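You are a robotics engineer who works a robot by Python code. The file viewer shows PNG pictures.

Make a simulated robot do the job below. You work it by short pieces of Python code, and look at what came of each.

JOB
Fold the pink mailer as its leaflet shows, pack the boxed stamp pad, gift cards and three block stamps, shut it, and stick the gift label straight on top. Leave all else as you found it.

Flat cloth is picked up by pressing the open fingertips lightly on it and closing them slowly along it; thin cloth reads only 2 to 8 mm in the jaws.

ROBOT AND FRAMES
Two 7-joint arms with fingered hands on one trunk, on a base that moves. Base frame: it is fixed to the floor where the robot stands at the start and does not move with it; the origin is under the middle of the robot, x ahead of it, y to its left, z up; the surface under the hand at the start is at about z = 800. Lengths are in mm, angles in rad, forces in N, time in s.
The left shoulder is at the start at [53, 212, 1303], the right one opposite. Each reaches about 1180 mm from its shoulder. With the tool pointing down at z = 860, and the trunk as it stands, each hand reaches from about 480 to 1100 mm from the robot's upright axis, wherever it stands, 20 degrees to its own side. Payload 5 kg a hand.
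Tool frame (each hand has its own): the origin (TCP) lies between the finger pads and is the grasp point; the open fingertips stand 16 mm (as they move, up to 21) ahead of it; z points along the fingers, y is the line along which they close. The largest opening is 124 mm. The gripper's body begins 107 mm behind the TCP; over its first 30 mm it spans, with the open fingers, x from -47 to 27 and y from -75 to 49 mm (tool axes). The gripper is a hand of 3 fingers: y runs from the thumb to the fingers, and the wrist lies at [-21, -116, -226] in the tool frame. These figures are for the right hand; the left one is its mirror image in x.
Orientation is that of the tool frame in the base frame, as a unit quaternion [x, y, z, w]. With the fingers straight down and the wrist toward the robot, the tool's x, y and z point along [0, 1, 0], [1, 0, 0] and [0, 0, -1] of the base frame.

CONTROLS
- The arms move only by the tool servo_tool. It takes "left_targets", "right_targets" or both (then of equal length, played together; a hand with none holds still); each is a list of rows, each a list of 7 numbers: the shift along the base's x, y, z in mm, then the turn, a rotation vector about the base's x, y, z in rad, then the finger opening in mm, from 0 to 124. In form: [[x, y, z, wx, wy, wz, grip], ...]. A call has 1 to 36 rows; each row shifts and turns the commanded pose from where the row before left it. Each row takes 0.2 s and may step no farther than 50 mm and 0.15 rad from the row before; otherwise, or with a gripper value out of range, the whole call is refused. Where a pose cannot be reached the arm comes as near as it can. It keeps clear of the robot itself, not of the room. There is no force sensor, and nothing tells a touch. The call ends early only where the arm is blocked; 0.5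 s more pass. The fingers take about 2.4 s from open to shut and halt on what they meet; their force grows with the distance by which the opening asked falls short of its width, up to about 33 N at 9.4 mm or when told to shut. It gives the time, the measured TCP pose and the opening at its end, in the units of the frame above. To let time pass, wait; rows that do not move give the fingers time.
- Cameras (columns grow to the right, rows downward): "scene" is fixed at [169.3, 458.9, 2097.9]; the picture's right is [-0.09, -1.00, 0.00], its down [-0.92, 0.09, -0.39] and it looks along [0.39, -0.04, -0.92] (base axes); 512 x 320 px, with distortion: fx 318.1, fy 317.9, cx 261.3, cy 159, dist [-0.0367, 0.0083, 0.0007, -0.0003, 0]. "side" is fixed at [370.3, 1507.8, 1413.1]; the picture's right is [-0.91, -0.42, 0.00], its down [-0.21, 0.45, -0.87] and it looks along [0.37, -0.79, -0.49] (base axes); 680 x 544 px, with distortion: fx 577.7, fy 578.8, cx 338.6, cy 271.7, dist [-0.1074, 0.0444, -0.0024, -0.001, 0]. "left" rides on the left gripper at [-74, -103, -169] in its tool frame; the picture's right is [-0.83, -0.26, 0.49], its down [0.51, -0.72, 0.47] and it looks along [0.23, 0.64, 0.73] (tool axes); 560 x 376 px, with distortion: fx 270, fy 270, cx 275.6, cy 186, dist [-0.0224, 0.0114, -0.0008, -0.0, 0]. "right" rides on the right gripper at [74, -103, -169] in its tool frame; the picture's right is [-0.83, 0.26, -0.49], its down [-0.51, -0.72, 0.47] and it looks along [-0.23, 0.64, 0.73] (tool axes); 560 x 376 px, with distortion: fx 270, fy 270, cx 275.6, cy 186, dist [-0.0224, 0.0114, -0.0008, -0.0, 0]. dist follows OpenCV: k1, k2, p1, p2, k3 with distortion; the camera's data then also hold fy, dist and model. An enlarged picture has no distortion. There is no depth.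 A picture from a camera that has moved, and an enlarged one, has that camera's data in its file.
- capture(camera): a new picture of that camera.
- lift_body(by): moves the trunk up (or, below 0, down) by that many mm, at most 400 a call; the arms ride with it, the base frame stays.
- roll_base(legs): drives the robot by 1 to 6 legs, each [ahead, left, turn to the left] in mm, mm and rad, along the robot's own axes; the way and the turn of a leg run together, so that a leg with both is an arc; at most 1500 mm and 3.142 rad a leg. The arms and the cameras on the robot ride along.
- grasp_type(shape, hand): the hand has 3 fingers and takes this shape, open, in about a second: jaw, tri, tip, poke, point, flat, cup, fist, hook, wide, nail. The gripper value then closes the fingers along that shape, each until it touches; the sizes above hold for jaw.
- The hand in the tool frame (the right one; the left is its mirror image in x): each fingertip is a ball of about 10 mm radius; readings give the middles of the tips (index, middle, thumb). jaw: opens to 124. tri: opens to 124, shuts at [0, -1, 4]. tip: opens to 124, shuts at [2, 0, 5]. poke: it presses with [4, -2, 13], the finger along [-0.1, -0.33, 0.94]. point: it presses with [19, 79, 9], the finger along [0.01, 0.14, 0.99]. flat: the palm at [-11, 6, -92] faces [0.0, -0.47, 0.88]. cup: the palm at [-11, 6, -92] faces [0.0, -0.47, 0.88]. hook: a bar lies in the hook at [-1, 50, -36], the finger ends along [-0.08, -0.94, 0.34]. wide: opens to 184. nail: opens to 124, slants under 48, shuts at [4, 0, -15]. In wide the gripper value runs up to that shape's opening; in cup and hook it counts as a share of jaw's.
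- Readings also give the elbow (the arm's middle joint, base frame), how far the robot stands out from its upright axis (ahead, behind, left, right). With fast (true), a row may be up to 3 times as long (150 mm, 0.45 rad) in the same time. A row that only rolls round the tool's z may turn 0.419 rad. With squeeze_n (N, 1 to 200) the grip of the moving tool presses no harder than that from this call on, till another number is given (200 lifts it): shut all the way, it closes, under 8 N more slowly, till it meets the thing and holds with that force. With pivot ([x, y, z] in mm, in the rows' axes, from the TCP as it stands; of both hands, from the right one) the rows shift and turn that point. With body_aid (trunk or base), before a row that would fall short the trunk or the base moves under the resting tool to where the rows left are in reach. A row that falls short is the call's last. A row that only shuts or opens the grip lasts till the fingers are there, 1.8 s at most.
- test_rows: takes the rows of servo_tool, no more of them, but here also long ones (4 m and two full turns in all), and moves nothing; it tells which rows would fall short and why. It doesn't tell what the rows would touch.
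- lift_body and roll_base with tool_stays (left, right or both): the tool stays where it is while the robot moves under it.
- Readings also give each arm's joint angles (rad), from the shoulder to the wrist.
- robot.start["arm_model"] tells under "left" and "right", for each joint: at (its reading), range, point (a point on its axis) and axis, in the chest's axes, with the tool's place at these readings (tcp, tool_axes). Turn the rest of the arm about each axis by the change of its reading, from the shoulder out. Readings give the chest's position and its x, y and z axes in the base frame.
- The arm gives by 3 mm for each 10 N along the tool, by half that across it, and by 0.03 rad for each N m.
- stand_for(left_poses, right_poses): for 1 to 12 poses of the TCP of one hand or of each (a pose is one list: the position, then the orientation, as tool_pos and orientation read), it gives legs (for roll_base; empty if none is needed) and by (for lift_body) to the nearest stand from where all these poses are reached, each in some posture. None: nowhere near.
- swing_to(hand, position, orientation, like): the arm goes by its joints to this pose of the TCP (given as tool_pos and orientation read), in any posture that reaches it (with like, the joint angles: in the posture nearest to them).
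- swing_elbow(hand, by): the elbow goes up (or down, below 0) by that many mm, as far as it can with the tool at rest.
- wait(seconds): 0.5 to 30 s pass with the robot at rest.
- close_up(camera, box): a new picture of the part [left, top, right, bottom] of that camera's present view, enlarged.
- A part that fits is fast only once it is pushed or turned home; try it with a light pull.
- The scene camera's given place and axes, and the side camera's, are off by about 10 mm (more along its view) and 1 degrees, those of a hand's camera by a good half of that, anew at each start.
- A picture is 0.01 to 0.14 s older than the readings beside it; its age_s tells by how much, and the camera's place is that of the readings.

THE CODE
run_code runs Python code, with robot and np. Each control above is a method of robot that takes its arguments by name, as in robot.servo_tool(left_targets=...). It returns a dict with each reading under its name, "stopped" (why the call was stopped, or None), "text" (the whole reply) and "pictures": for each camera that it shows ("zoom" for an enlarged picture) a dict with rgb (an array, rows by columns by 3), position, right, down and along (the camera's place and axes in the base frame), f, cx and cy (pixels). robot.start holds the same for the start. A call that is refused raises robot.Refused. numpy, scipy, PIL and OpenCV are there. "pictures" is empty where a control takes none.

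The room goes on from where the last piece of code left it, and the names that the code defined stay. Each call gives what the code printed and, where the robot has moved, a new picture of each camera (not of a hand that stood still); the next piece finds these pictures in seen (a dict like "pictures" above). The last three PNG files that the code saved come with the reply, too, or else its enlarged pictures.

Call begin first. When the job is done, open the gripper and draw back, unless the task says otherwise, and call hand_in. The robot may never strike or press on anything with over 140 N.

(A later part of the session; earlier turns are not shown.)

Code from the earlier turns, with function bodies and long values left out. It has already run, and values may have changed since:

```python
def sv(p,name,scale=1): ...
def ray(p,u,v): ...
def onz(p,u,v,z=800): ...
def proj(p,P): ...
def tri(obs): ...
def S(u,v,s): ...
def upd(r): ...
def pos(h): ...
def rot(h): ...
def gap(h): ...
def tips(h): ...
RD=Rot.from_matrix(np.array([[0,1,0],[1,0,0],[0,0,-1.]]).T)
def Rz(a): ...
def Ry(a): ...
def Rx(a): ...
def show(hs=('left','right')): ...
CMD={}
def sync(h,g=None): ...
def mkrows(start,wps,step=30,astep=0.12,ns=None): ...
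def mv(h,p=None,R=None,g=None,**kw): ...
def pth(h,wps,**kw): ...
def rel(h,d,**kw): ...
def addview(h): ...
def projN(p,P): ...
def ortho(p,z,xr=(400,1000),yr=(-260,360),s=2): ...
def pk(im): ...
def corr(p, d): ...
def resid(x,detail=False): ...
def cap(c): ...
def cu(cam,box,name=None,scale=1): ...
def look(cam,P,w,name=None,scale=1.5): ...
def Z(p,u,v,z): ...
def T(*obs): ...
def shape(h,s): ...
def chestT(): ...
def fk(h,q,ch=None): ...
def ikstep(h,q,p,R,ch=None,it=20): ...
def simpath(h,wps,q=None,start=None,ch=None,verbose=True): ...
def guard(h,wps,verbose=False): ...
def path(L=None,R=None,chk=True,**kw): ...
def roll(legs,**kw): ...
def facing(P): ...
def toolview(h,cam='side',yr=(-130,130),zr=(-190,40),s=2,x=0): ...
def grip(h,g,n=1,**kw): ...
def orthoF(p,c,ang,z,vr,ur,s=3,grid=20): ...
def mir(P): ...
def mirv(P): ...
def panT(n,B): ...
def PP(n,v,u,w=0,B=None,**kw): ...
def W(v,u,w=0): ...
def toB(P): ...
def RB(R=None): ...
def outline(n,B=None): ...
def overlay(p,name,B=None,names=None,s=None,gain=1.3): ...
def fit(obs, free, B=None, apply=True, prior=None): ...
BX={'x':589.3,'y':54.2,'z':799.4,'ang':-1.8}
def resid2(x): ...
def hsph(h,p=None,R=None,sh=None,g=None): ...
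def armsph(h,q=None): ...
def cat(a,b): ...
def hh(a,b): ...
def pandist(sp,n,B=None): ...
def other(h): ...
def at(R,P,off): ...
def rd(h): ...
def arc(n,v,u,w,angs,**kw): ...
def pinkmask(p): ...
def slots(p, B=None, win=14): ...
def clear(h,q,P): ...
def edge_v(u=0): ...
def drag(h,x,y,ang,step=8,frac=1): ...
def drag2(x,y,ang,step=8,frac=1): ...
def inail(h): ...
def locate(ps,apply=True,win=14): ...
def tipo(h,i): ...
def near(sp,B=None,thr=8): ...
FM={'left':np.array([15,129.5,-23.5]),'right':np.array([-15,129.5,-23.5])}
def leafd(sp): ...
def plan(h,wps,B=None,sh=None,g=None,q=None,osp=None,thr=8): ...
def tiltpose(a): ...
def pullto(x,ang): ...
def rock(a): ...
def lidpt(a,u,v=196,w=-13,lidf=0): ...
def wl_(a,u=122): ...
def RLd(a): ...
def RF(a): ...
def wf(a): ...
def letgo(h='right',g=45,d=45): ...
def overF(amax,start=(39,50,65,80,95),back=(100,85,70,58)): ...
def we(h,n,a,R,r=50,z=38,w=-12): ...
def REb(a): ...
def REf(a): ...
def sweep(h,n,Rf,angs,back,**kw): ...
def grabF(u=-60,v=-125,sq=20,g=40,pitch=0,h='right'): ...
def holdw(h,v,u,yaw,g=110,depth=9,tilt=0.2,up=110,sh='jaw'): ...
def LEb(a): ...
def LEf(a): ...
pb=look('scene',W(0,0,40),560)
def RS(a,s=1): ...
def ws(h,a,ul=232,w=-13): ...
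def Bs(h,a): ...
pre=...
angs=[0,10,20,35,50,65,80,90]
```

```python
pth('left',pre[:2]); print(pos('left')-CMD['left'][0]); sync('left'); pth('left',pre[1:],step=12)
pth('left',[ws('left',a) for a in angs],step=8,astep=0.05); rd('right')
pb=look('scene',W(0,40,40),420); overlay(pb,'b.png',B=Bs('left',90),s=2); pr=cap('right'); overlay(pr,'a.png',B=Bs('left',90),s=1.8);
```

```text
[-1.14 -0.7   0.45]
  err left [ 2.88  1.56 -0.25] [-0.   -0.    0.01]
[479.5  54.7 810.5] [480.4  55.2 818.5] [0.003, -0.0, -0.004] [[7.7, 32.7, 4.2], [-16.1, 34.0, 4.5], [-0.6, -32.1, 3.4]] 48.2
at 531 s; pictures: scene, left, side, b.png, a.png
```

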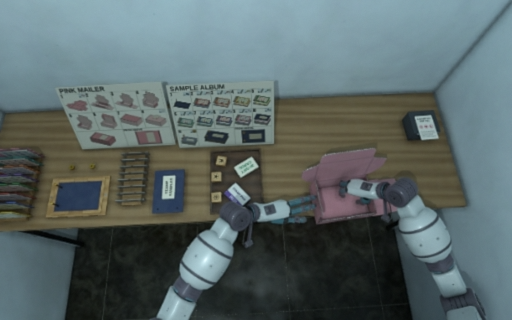

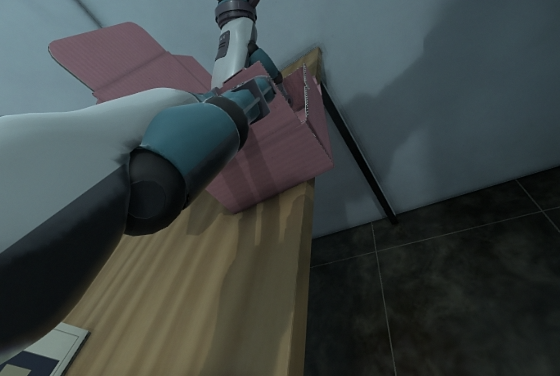

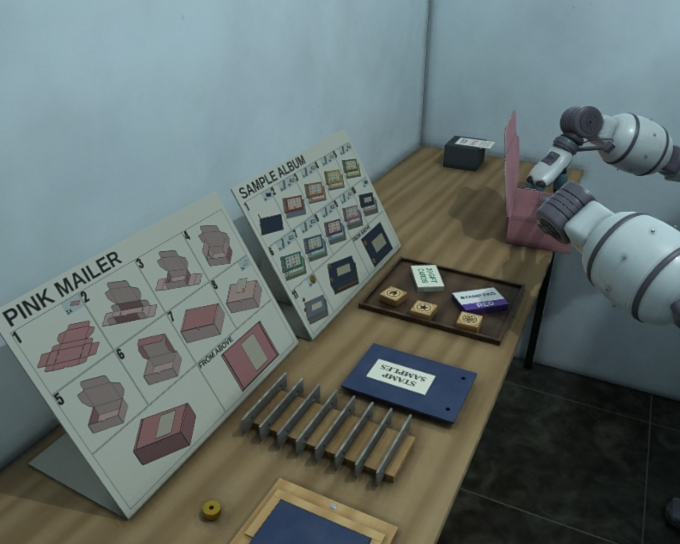

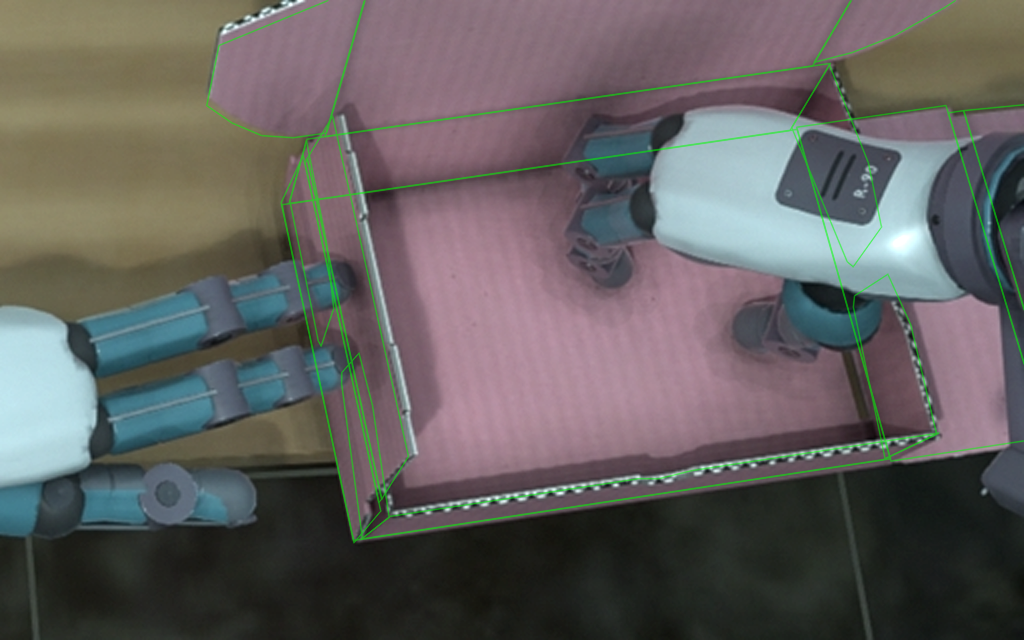

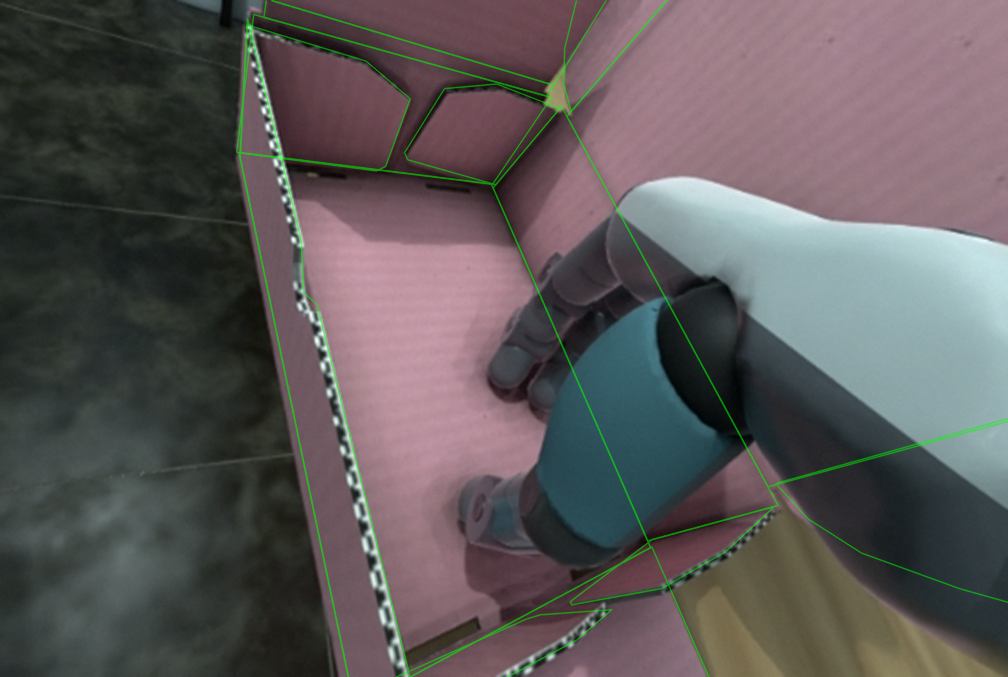

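```python
pth('left',[ws('left',a) for a in(105,120,135,150,165,180)],step=6,astep=0.05); rd('right'); rd('left')
pb=look('scene',W(0,40,40),360); overlay(pb,'b.png',B=Bs('left',180),s=2); pr=cap('right'); overlay(pr,'a.png',B=Bs('left',180),s=1.8); pc=look('left',W(-74,112,50),140,'c.png')
```

```text
[479.5  54.7 810.5] [480.4  55.1 818.5] [0.003, -0.0, -0.004] [[7.7, 32.7, 4.2], [-16.1, 34.0, 4.5], [1.0, -32.2, 2.7]] 48.1
[424.6 291.3 854.8] [426.2 292.2 853.9] [-0.019, -0.002, 0.002] [[-15.8, 119.0, -30.4], [15.0, 132.1, -23.9], [-51.9, 68.4, -58.1]] 0.1
at 534 s; pictures: scene, left, side, b.png, a.png, c.png
```

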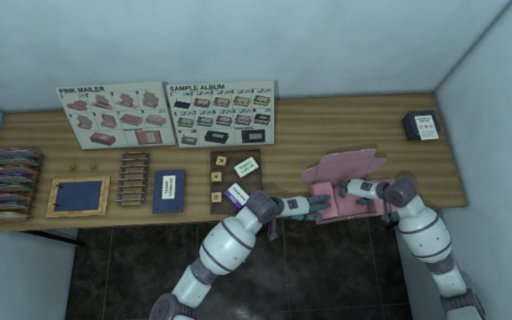

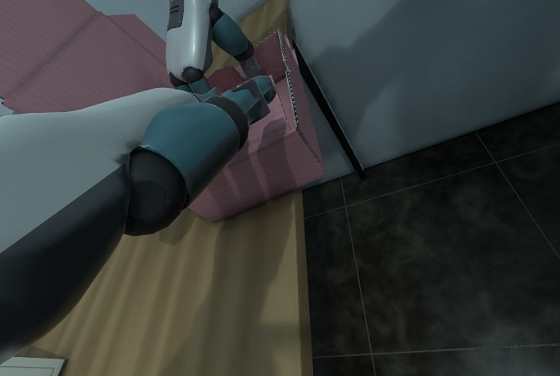

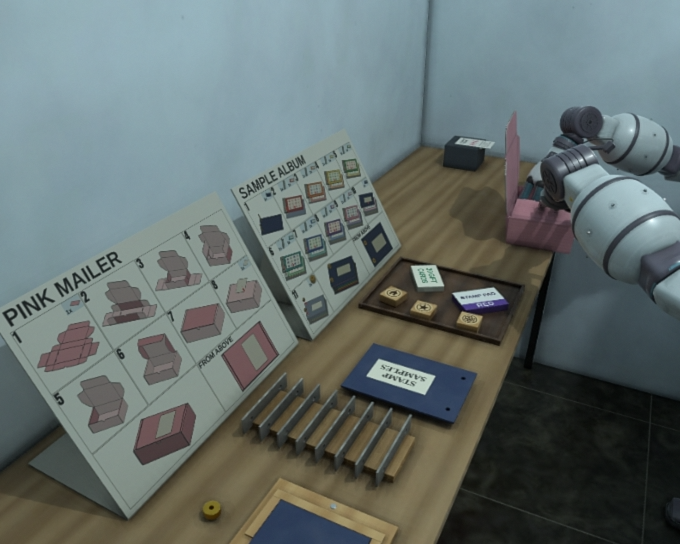

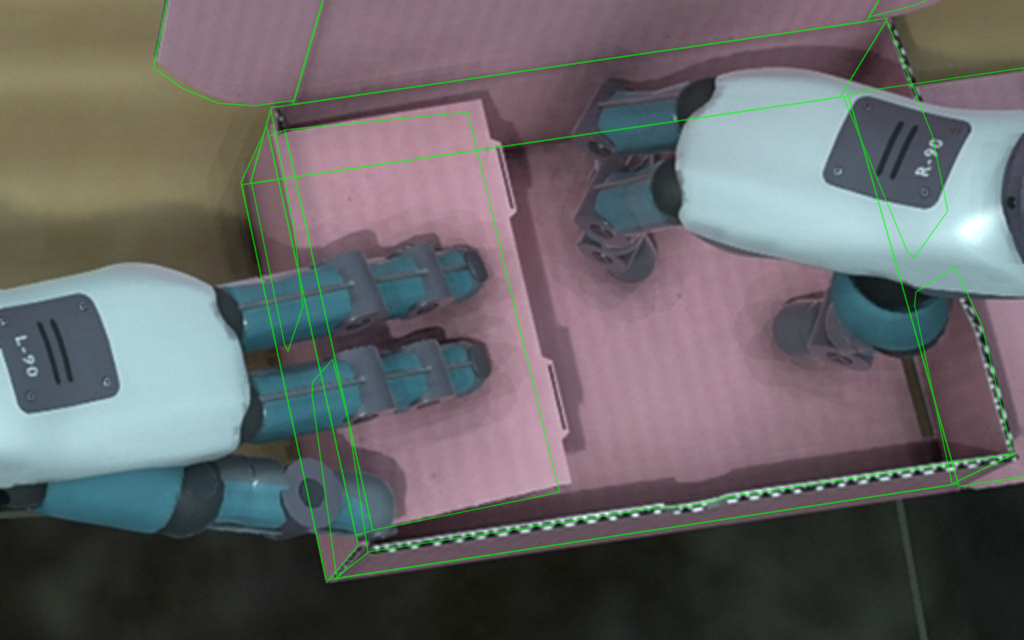

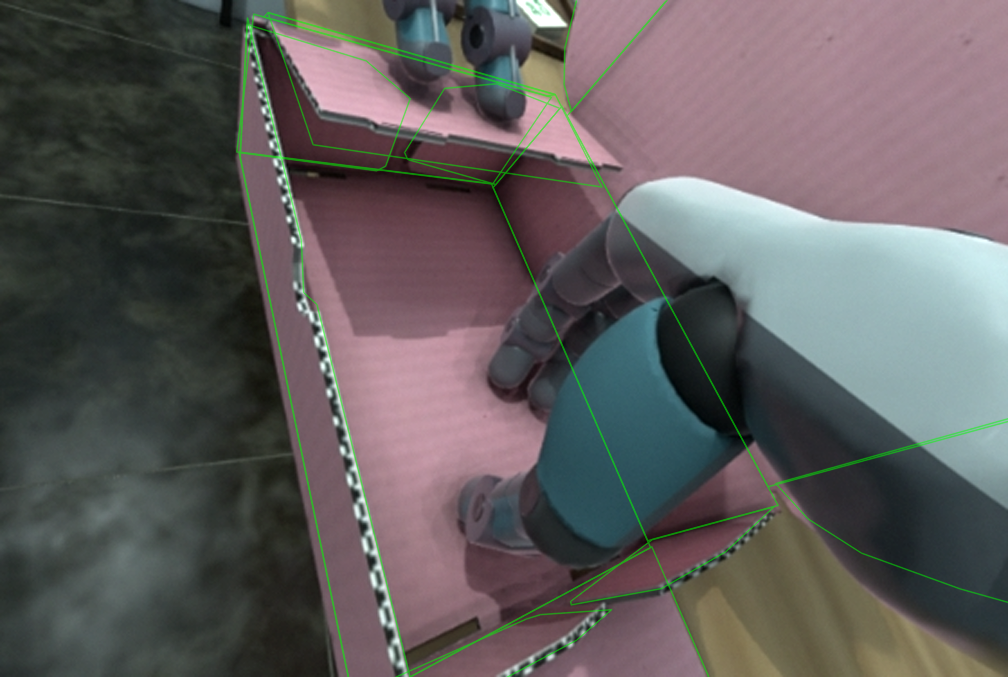

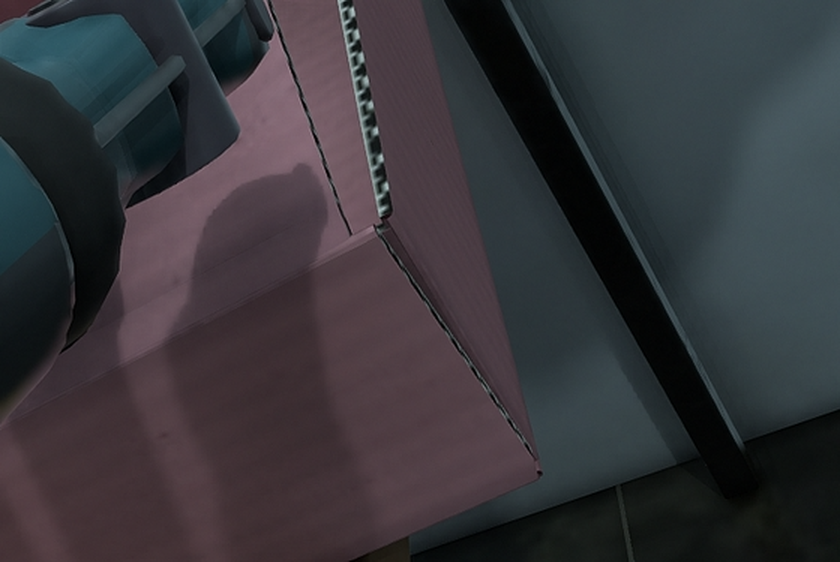

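```python
pth('left',[ws('left',a) for a in(160,135,110,90,75,60)],step=8,astep=0.06)
mv('left',CMD['left'][0]+Rz(BX['ang']).apply([0,50,30]))
pb=look('scene',W(0,60,40),420); BX.update(oL=55,rL=40,iL=10); overlay(pb,'b.png',s=2); pr=cap('right'); overlay(pr,'a.png',s=1.8); pl=cap('left'); overlay(pl,'c.png',s=1.8);
```

```text
at 538 s; pictures: scene, left, side, b.png, a.png, c.png
```

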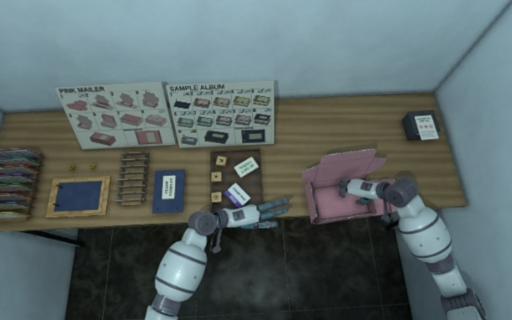

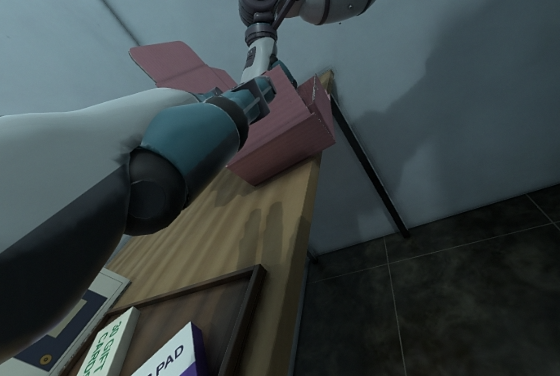

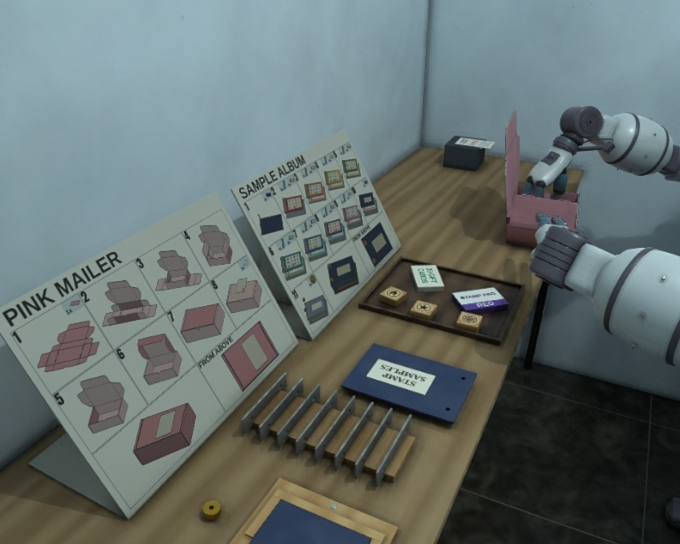

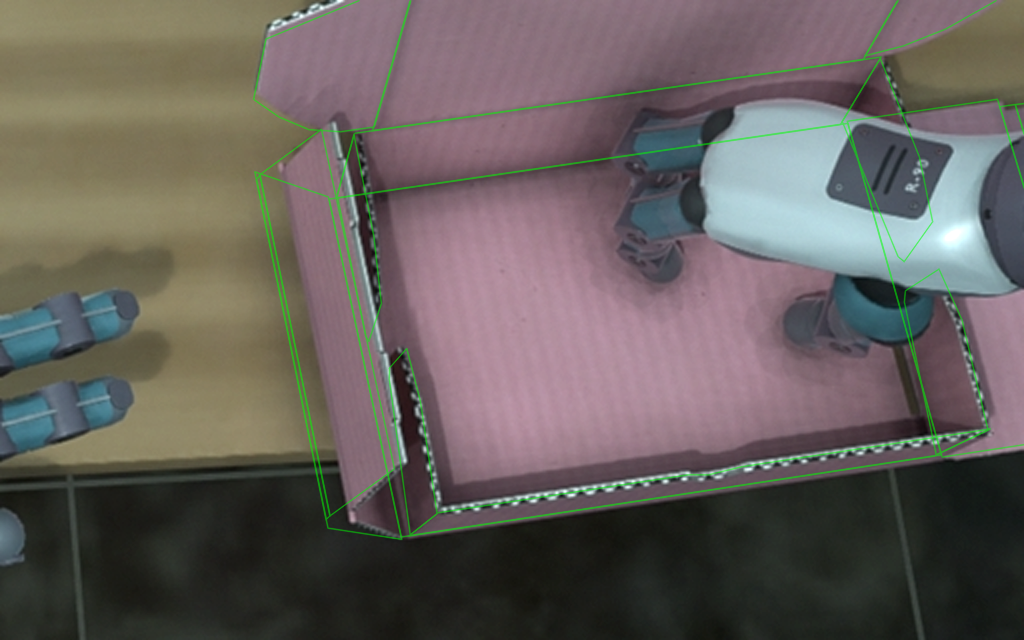

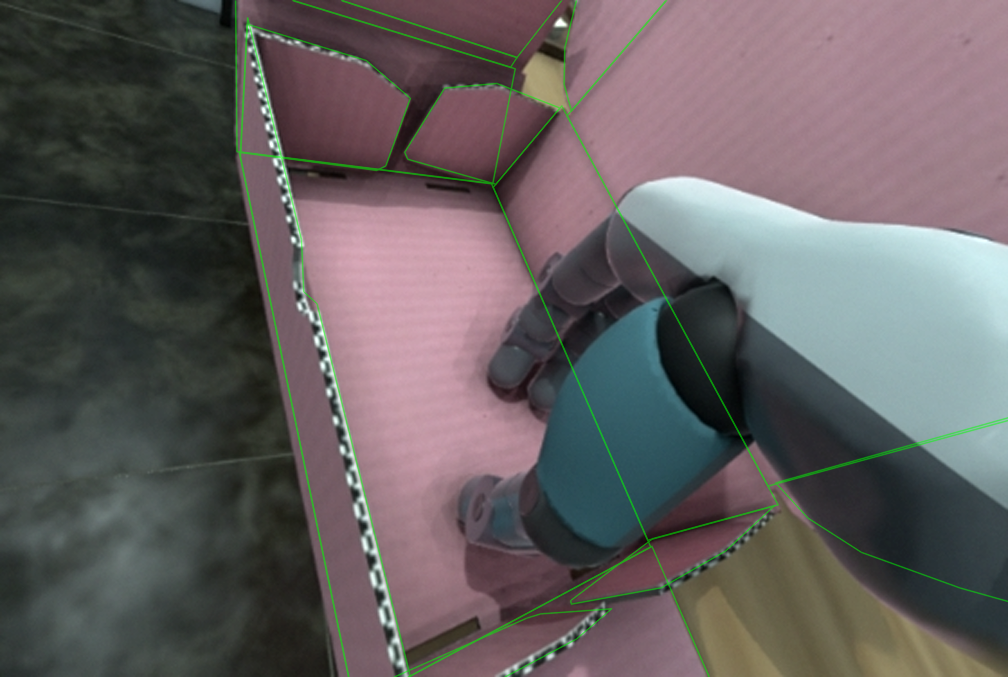

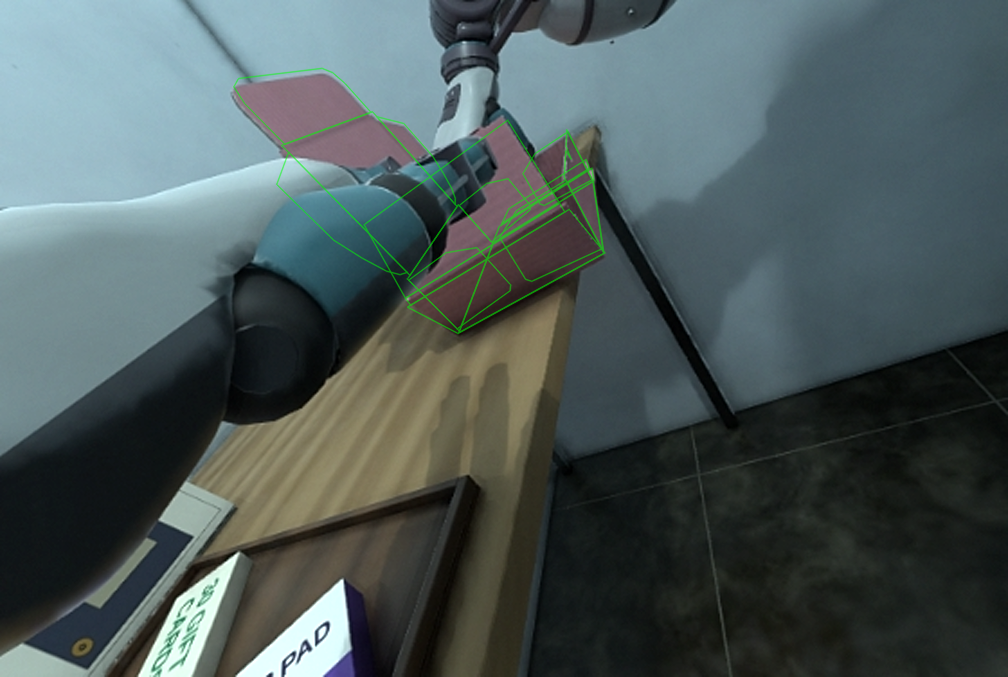

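```python
BX.update(oL=60,rL=35,iL=8)
mv('left',CMD['left'][0]+[0,10,60]); mv('left',W(-10,260,150),RB(Rz(-85)*Ry(-35)*RD)); sync('left'); shape('left','jaw'); grip('left',62)
def jawpose(h,Pf,Pt,v=0,yaw=86):
    # Pf, Pt: (|u|,z) of finger and thumb tip centres
    s=1 if h=='left' else -1
    d=np.array([Pt[0]-Pf[0],Pf[1]-Pt[1]]); D=np.linalg.norm(d); pitch=-np.degrees(np.arctan2(d[1],d[0]))
    R=RB(Rz(-s*yaw)*Ry(pitch+1.0)*RD); g=D-20.2
    return (at(R,W(v+3,s*Pf[0],Pf[1]),[s*3.5,g/2+9.6,4.7]),R,float(max(g,0)))
def rollB(h,o,ph):
    k='L' if h=='left' else 'R'; r=min(ph*0.8,90); return dict(BX,**{'o'+k:o,'r'+k:r,'i'+k:ph-r})
def fpt(h,o,ph,r=45):
    s=1 if h=='left' else -1
    q=toB(PP('iL' if s>0 else 'iR',0,s*(191+r),-12,B=rollB(h,o,ph))); return np.array([abs(q[1]),q[2]])
def tuckway(h,yaw=86):
    w=[];Bl=[]
    for o,ph in((50,35),(60,43),(75,50),(88,58),(90,75)):
        Pf=fpt(h,o,ph); w.append(jawpose(h,Pf,Pf+82.2*np.array([np.cos(np.radians(35)),-np.sin(np.radians(35))]),yaw=yaw)); Bl.append(rollB(h,max(o,60),max(ph,43)))
    for ph,zt in((90,38),(110,40),(125,40),(140,37),(152,34),(164,31),(173,29),(180,28)):
        w.append(jawpose(h,fpt(h,90,ph),(128,zt),yaw=yaw)); Bl.append(rollB(h,90,ph))
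    return w,Bl
w,Bl=tuckway('left'); print([round(a[2]) for a in w])
plan('left',w,B=Bl,thr=6)
```

```text
err left [ 2.48 -0.38  1.39] [-0.  0.  0.]
left jaw 119.4 [[-9.5, 73.2, 3.2], [15.6, 75.2, 5.3], [-11.0, -63.8, 4.3]]
[62, 62, 62, 62, 62, 57, 49, 44, 37, 31, 23, 16, 11]
0 [452. 315. 886.] q [ 1.8  1.8 -1.  -1.1]     {}
1 [453. 289. 896.] q [ 1.8  1.8 -1.  -1.1]     {'iL': (-1.8, 'mid1')}
2 [456. 252. 899.] q [ 1.8  1.7 -1.  -1. ]     {'iL': (-0.2, 'index2')}
3 [458. 221. 891.] q [ 1.8  1.7 -0.9 -1. ]     {'iL': (0.1, 'index2')}
4 [459. 207. 878.] q [ 1.8  1.7 -0.9 -1. ]    hh (53, 'mid1', 'index0') {'iL': (0.3, 'mid2')}
5 [459. 200. 867.] q [ 1.8  1.6 -0.9 -1. ]    hh (47, 'mid1', 'index0') {'oL': (1.5, 'thumb2'), 'iL': (-0.1, 'mid2')}
6 [459. 198. 859.] q [ 1.8  1.4 -1.  -0.7]    hh (39, 'mid0', 'index0') {'oL': (0.5, 'thumb2'), 'iL': (-0.5, 'mid2')}
7 [460. 198. 853.] q [ 1.8  1.3 -1.1 -0.6]    hh (32, 'mid0', 'index0') {'oL': (-0.3, 'thumb2'), 'iL': (-0.8, 'mid2')}
8 [460. 201. 846.] q [ 1.8  1.2 -1.2 -0.5]    hh (31, 'mid0', 'index0') {'oL': (-0.9, 'thumb2'), 'iL': (-1.3, 'mid2')}
9 [460. 204. 841.] q [ 1.8  1.2 -1.2 -0.5]    hh (33, 'mid0', 'index0') {'eBL': (5.4, 'thumb2'), 'oL': (-1.5, 'thumb2'), 'rL': (5.3, 'thumb1'), 'iL': (-1.7, 'mid2')}
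10 [460. 207. 837.] q [ 1.8  1.1 -1.3 -0.5]    hh (37, 'mid0', 'index0') {'eBL': (4.3, 'thumb2'), 'oL': (-2.1, 'thumb2'), 'rL': (3.5, 'thumb1'), 'iL': (-2.3, 'mid2')}
11 [460. 210. 834.] q [ 1.8  1.1 -1.3 -0.4]    hh (41, 'mid0', 'index0') {'eBL': (3.4, 'thumb2'), 'oL': (-2.5, 'thumb2'), 'rL': (1.9, 'thumb1'), 'iL': (-2.8, 'mid2')}
12 [460. 213. 832.] q [ 1.8  1.1 -1.4 -0.4]    hh (42, 'mid0', 'index0') {'eFL': (1.3, 'index2'), 'eBL': (2.8, 'thumb2'), 'oL': (-2.9, 'thumb2'), 'rL': (0.5, 'thumb1'), 'iL': (-3.1, 'mid2')}
at 543 s; pictures: scene, left, side
```

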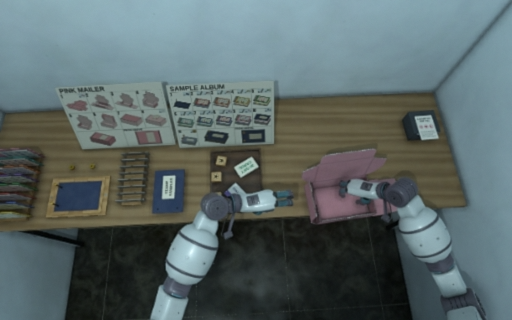

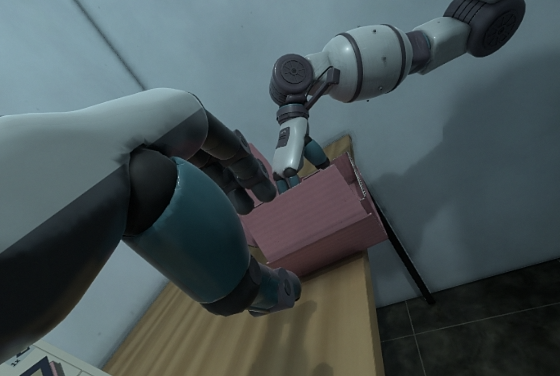

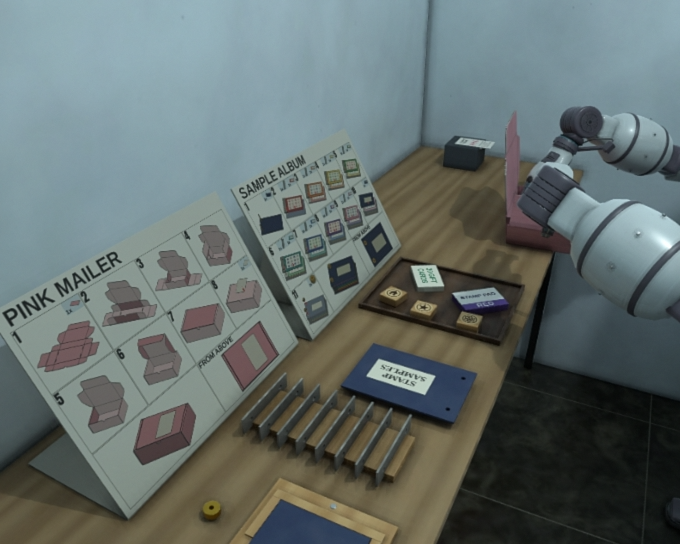

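```python
def tuckway(h,yaw=90):
    w=[];Bl=[]
    for o,ph in((50,35),(60,43),(75,50),(88,58),(90,75)):
        Pf=fpt(h,o,ph); w.append(jawpose(h,Pf,Pf+82.2*np.array([np.cos(np.radians(35)),-np.sin(np.radians(35))]),yaw=yaw)); Bl.append(rollB(h,max(o,60),max(ph,43)))
    for ph,zt in((90,38),(110,40),(125,39),(140,35),(152,31),(164,27),(173,25),(180,24)):
        w.append(jawpose(h,fpt(h,90,ph),(128.5,zt),yaw=yaw)); Bl.append(rollB(h,90,ph))
    return w,Bl
w,Bl=tuckway('left')
pth('left',w[:1]); print(pos('left')-CMD['left'][0]); sync('left')
pth('left',w[:8],step=6,astep=0.06,squeeze_n=20); rd('left'); rd('right')
pb=look('scene',W(0,40,40),360); overlay(pb,'b.png',B=Bl[7],s=2); pr=cap('right'); overlay(pr,'a.png',B=Bl[7],s=1.8); pc=look('left',W(-60,112,40),160,'c.png')
```

```text
[-0.53 -0.5  -1.71]
[461.7 199.3 852.8] [461.9 200.3 854.4] [-0.003, 0.002, 0.002] [[-9.0, 31.3, 4.9], [15.8, 32.9, 4.0], [0.7, -31.8, 3.3]] 45.6
[479.5  54.7 810.5] [480.3  54.9 818.5] [0.002, 0.0, -0.004] [[7.5, 32.4, 3.5], [-16.1, 34.0, 4.5], [1.0, -32.2, 2.7]] 48.1
at 552 s; pictures: scene, left, side, b.png, a.png, c.png
```

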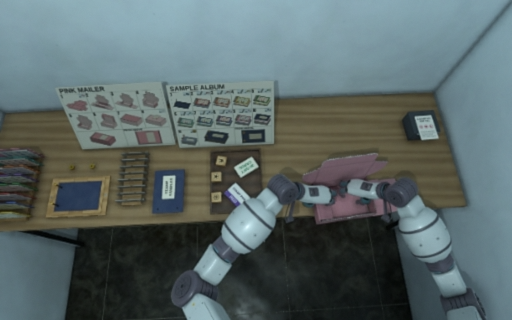

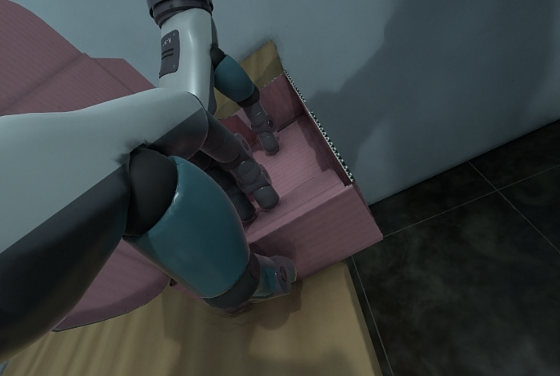

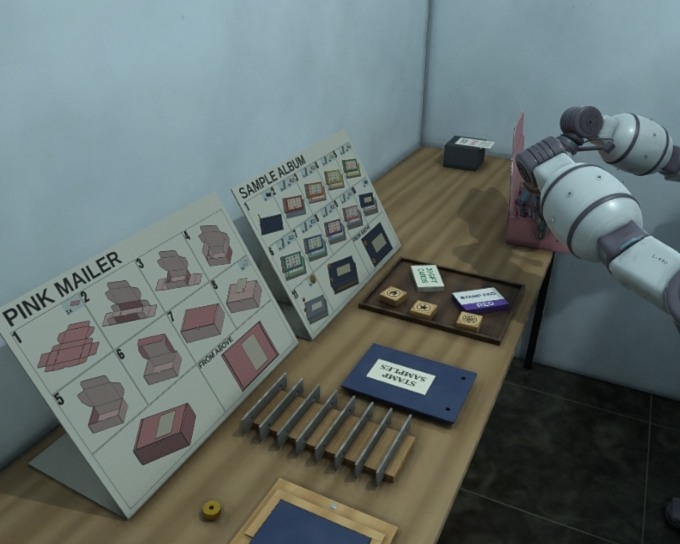

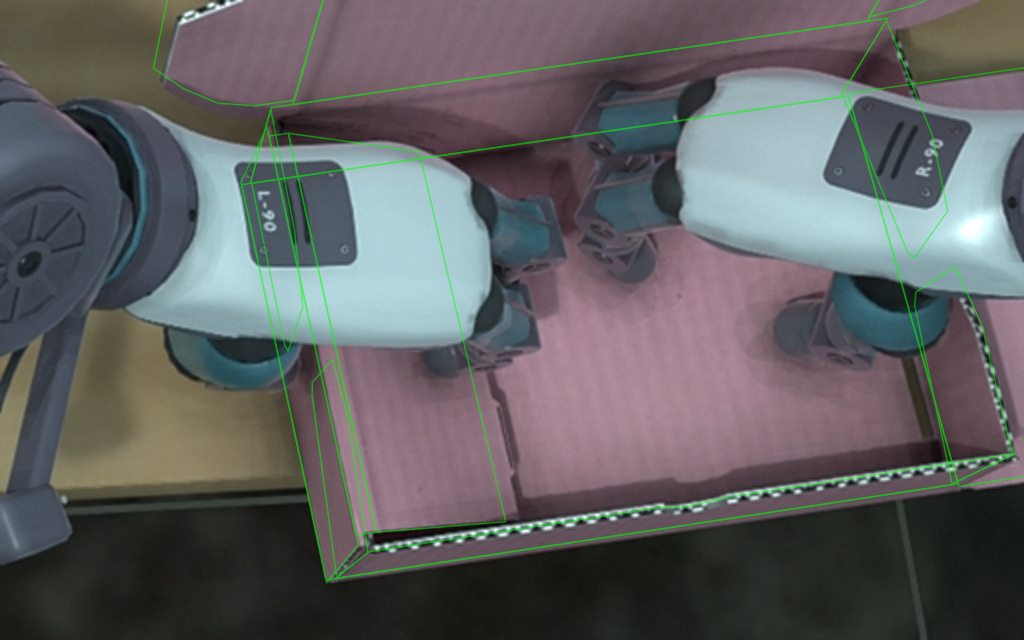

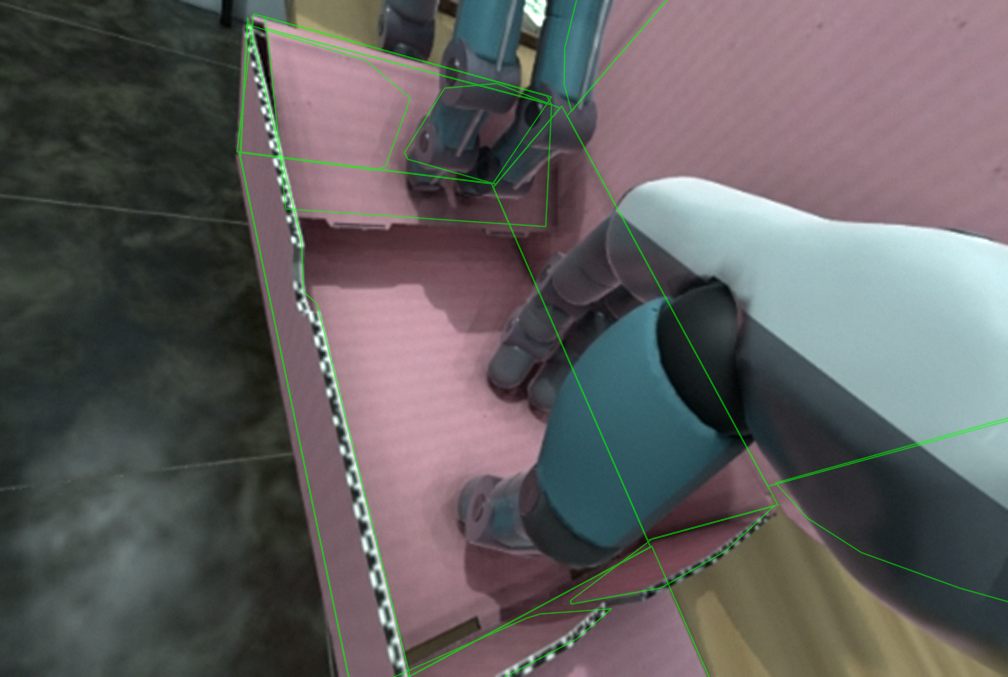

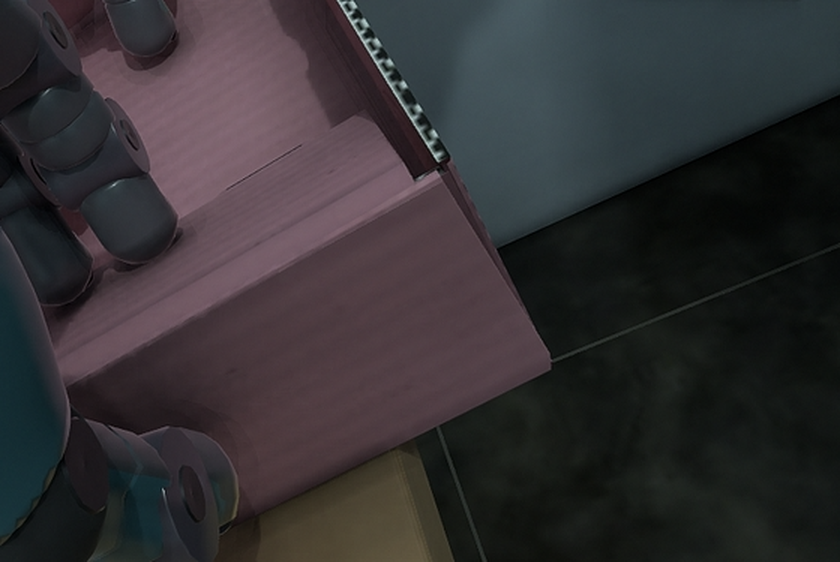

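```python
pth('left',w[8:],step=5,astep=0.06,squeeze_n=20); rd('left')
pr=look('right',W(0,105,10),220,'a.png')
print(grip('left',5,2,squeeze_n=20)); rd('left'); rd('right')
pr=look('right',W(0,105,10),220,'b.png'); pc=look('left',W(-60,112,40),160,'c.png')
```

```text
err left [-1.19 -3.18  3.76] [-0.01  0.    0.  ]
[460.8 213.9 830.4] [459.6 210.7 834.2] [-0.005, 0.0, 0.002] [[-9.5, 24.7, 3.6], [14.9, 26.3, 4.0], [-1.2, -19.5, 1.3]] 31.5
29.2
[460.8 213.9 830.4] [459.5 210.8 833.7] [-0.005, 0.0, 0.002] [[-9.5, 24.1, 3.9], [15.6, 24.6, 3.4], [-0.7, -15.1, 0.7]] 29.2
[479.5  54.7 810.5] [480.6  55.9 818.5] [0.003, -0.0, -0.004] [[8.7, 34.1, 3.7], [-15.9, 33.9, 5.3], [1.0, -32.2, 2.7]] 48.1
at 559 s; pictures: scene, left, side, a.png, b.png, c.png
```

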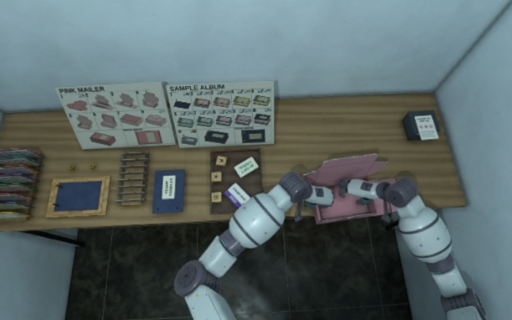

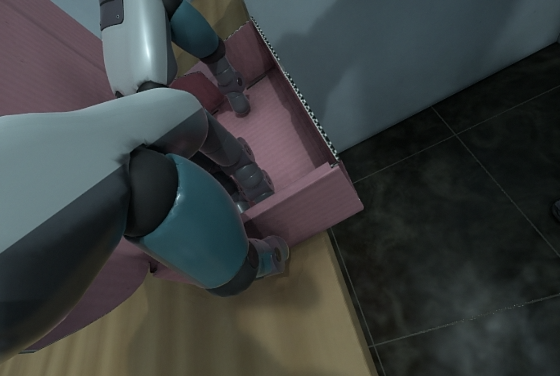

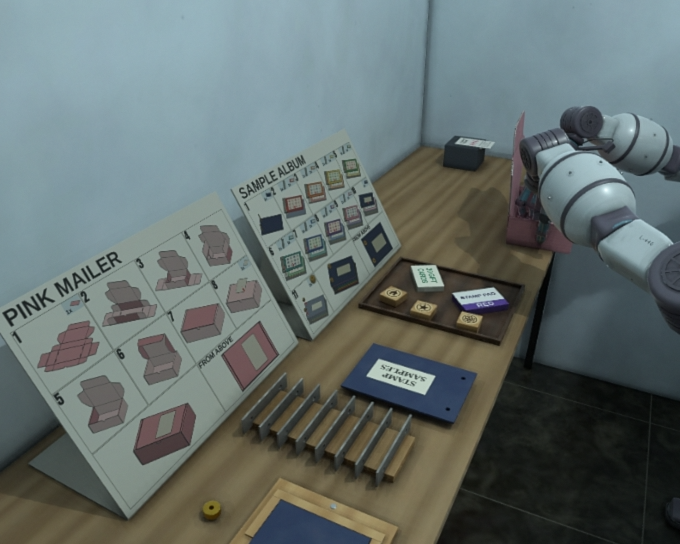

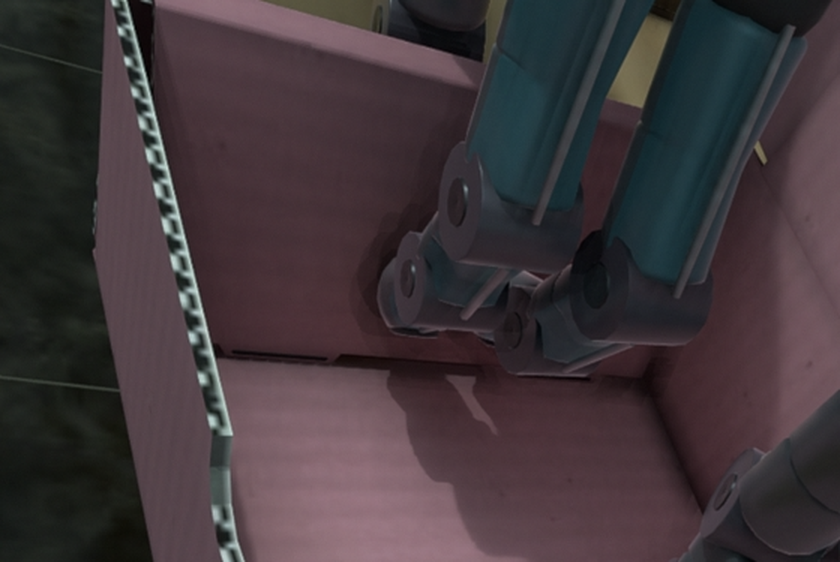

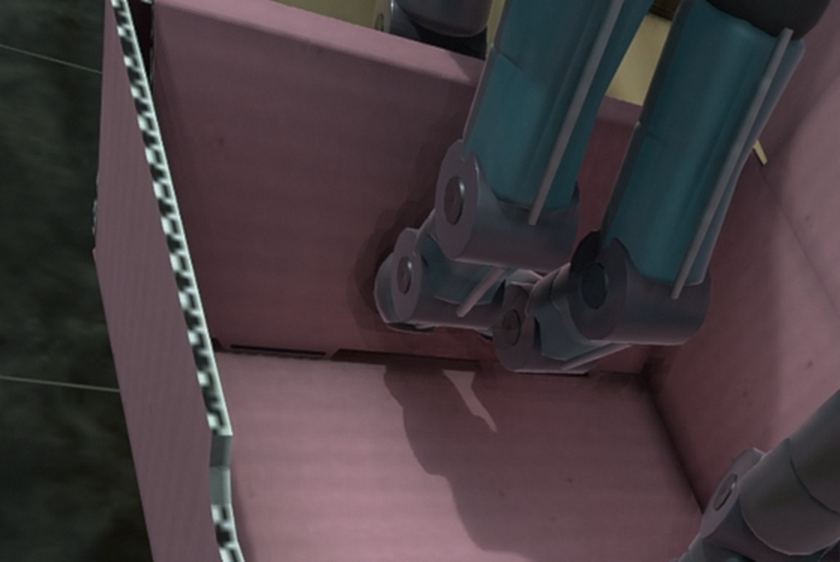

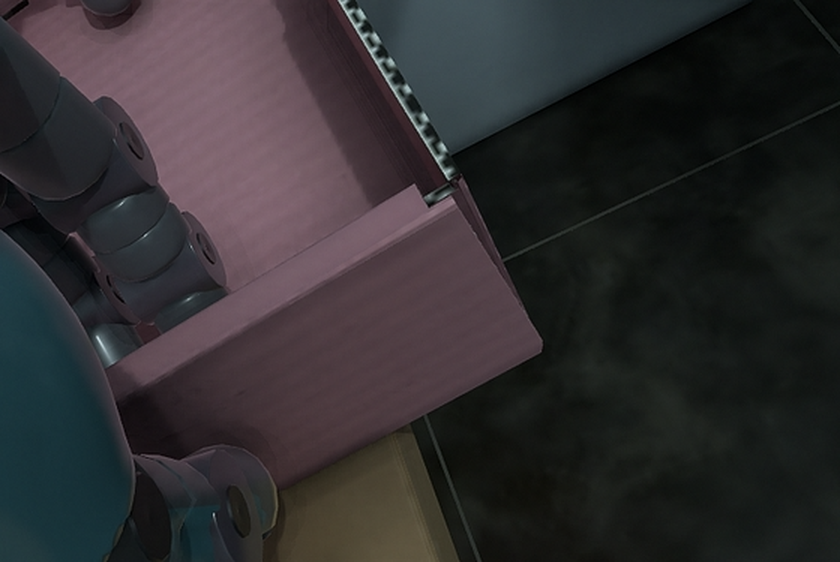

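```python
print(grip('left',0,3,squeeze_n=200)); rd('left'); rd('right')
pr=look('right',W(0,105,10),220,'b.png'); pc=look('right',W(-40,100,0),70,'c.png')
```

```text
27.4
[460.8 213.9 830.4] [459.4 210.8 833.9] [-0.009, -0.002, 0.004] [[-7.6, 22.6, 3.7], [15.3, 24.2, 3.8], [-0.7, -15.1, 0.7]] 27.4
[479.5  54.7 810.5] [480.6  55.9 818.5] [0.003, -0.0, -0.004] [[8.7, 34.1, 3.7], [-15.9, 33.9, 5.3], [1.0, -32.2, 2.7]] 48.1
at 560 s; pictures: scene, side, b.png, c.png
```

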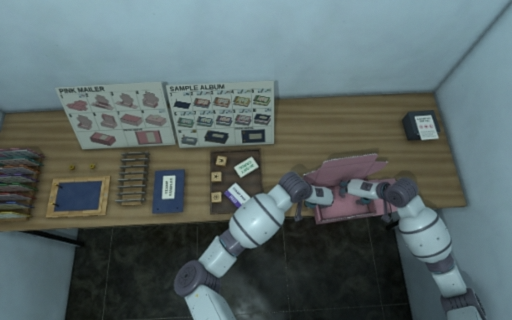

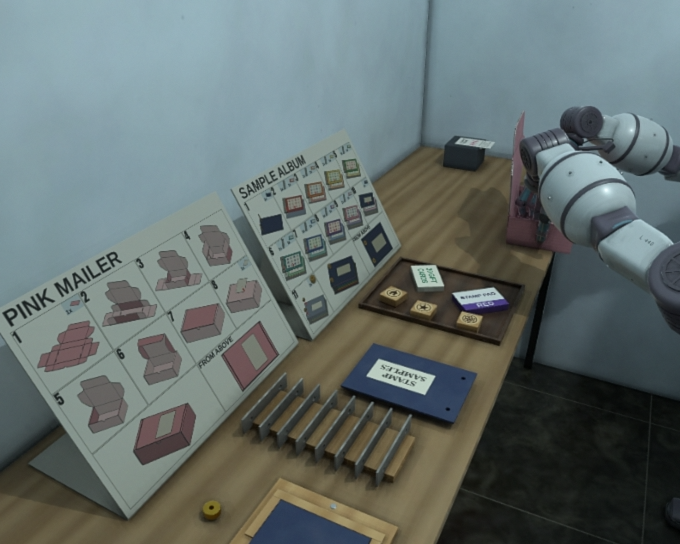

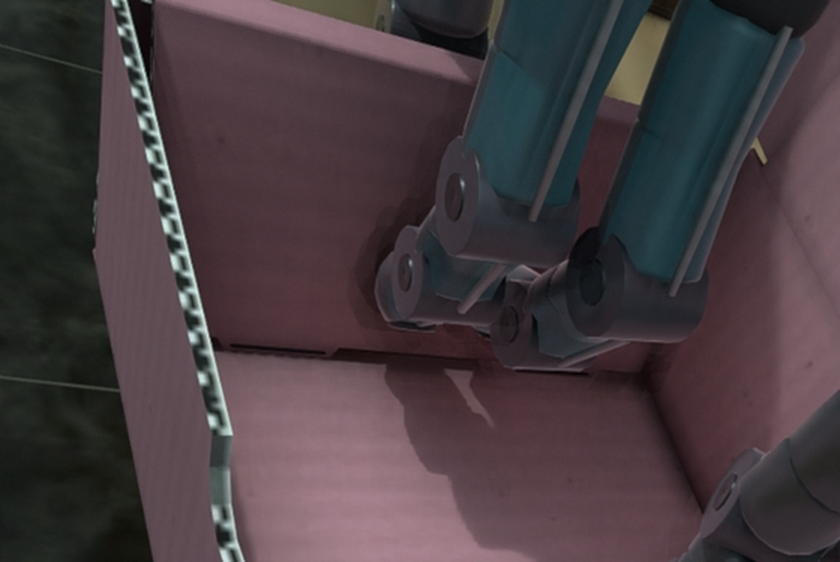

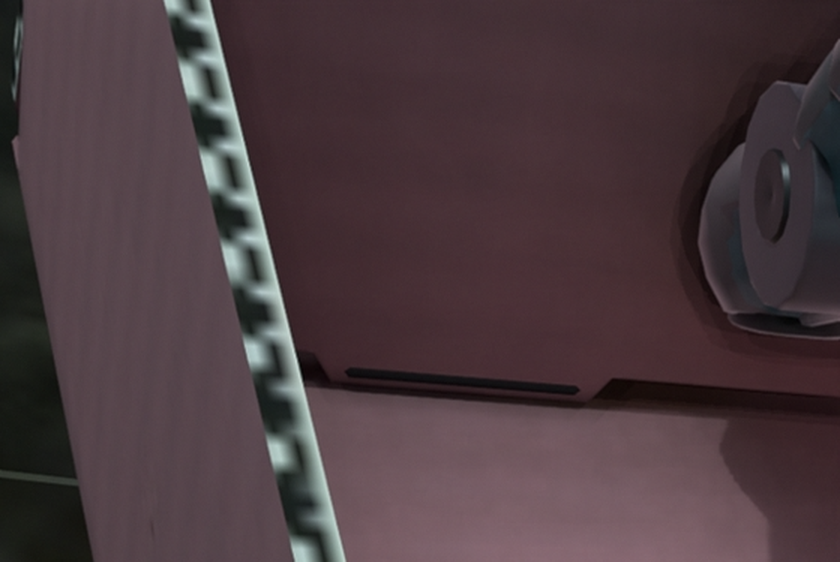

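```python
print(toB(Z(pc,330,385,802)),toB(Z(pc,590,402,802)),toB(Z(pr,650,372,802)))
print(toB(tips('left')))
pl=look('left',W(-72,110,62),50,'a.png'); ps_=look('scene',W(-50,100,40),130,'b.png',2); pr2=look('right',W(-72,108,62),60,'c.png')
```

```text
[-51.82  85.56   0.  ] [-26.18  85.91   0.  ] [76.56 90.05  0.  ]
[[ -9.59  86.56  27.29]
 [ 13.32  85.06  27.16]
 [ -2.85 124.13  31.8 ]]
at 560 s; pictures: a.png, b.png, c.png
```

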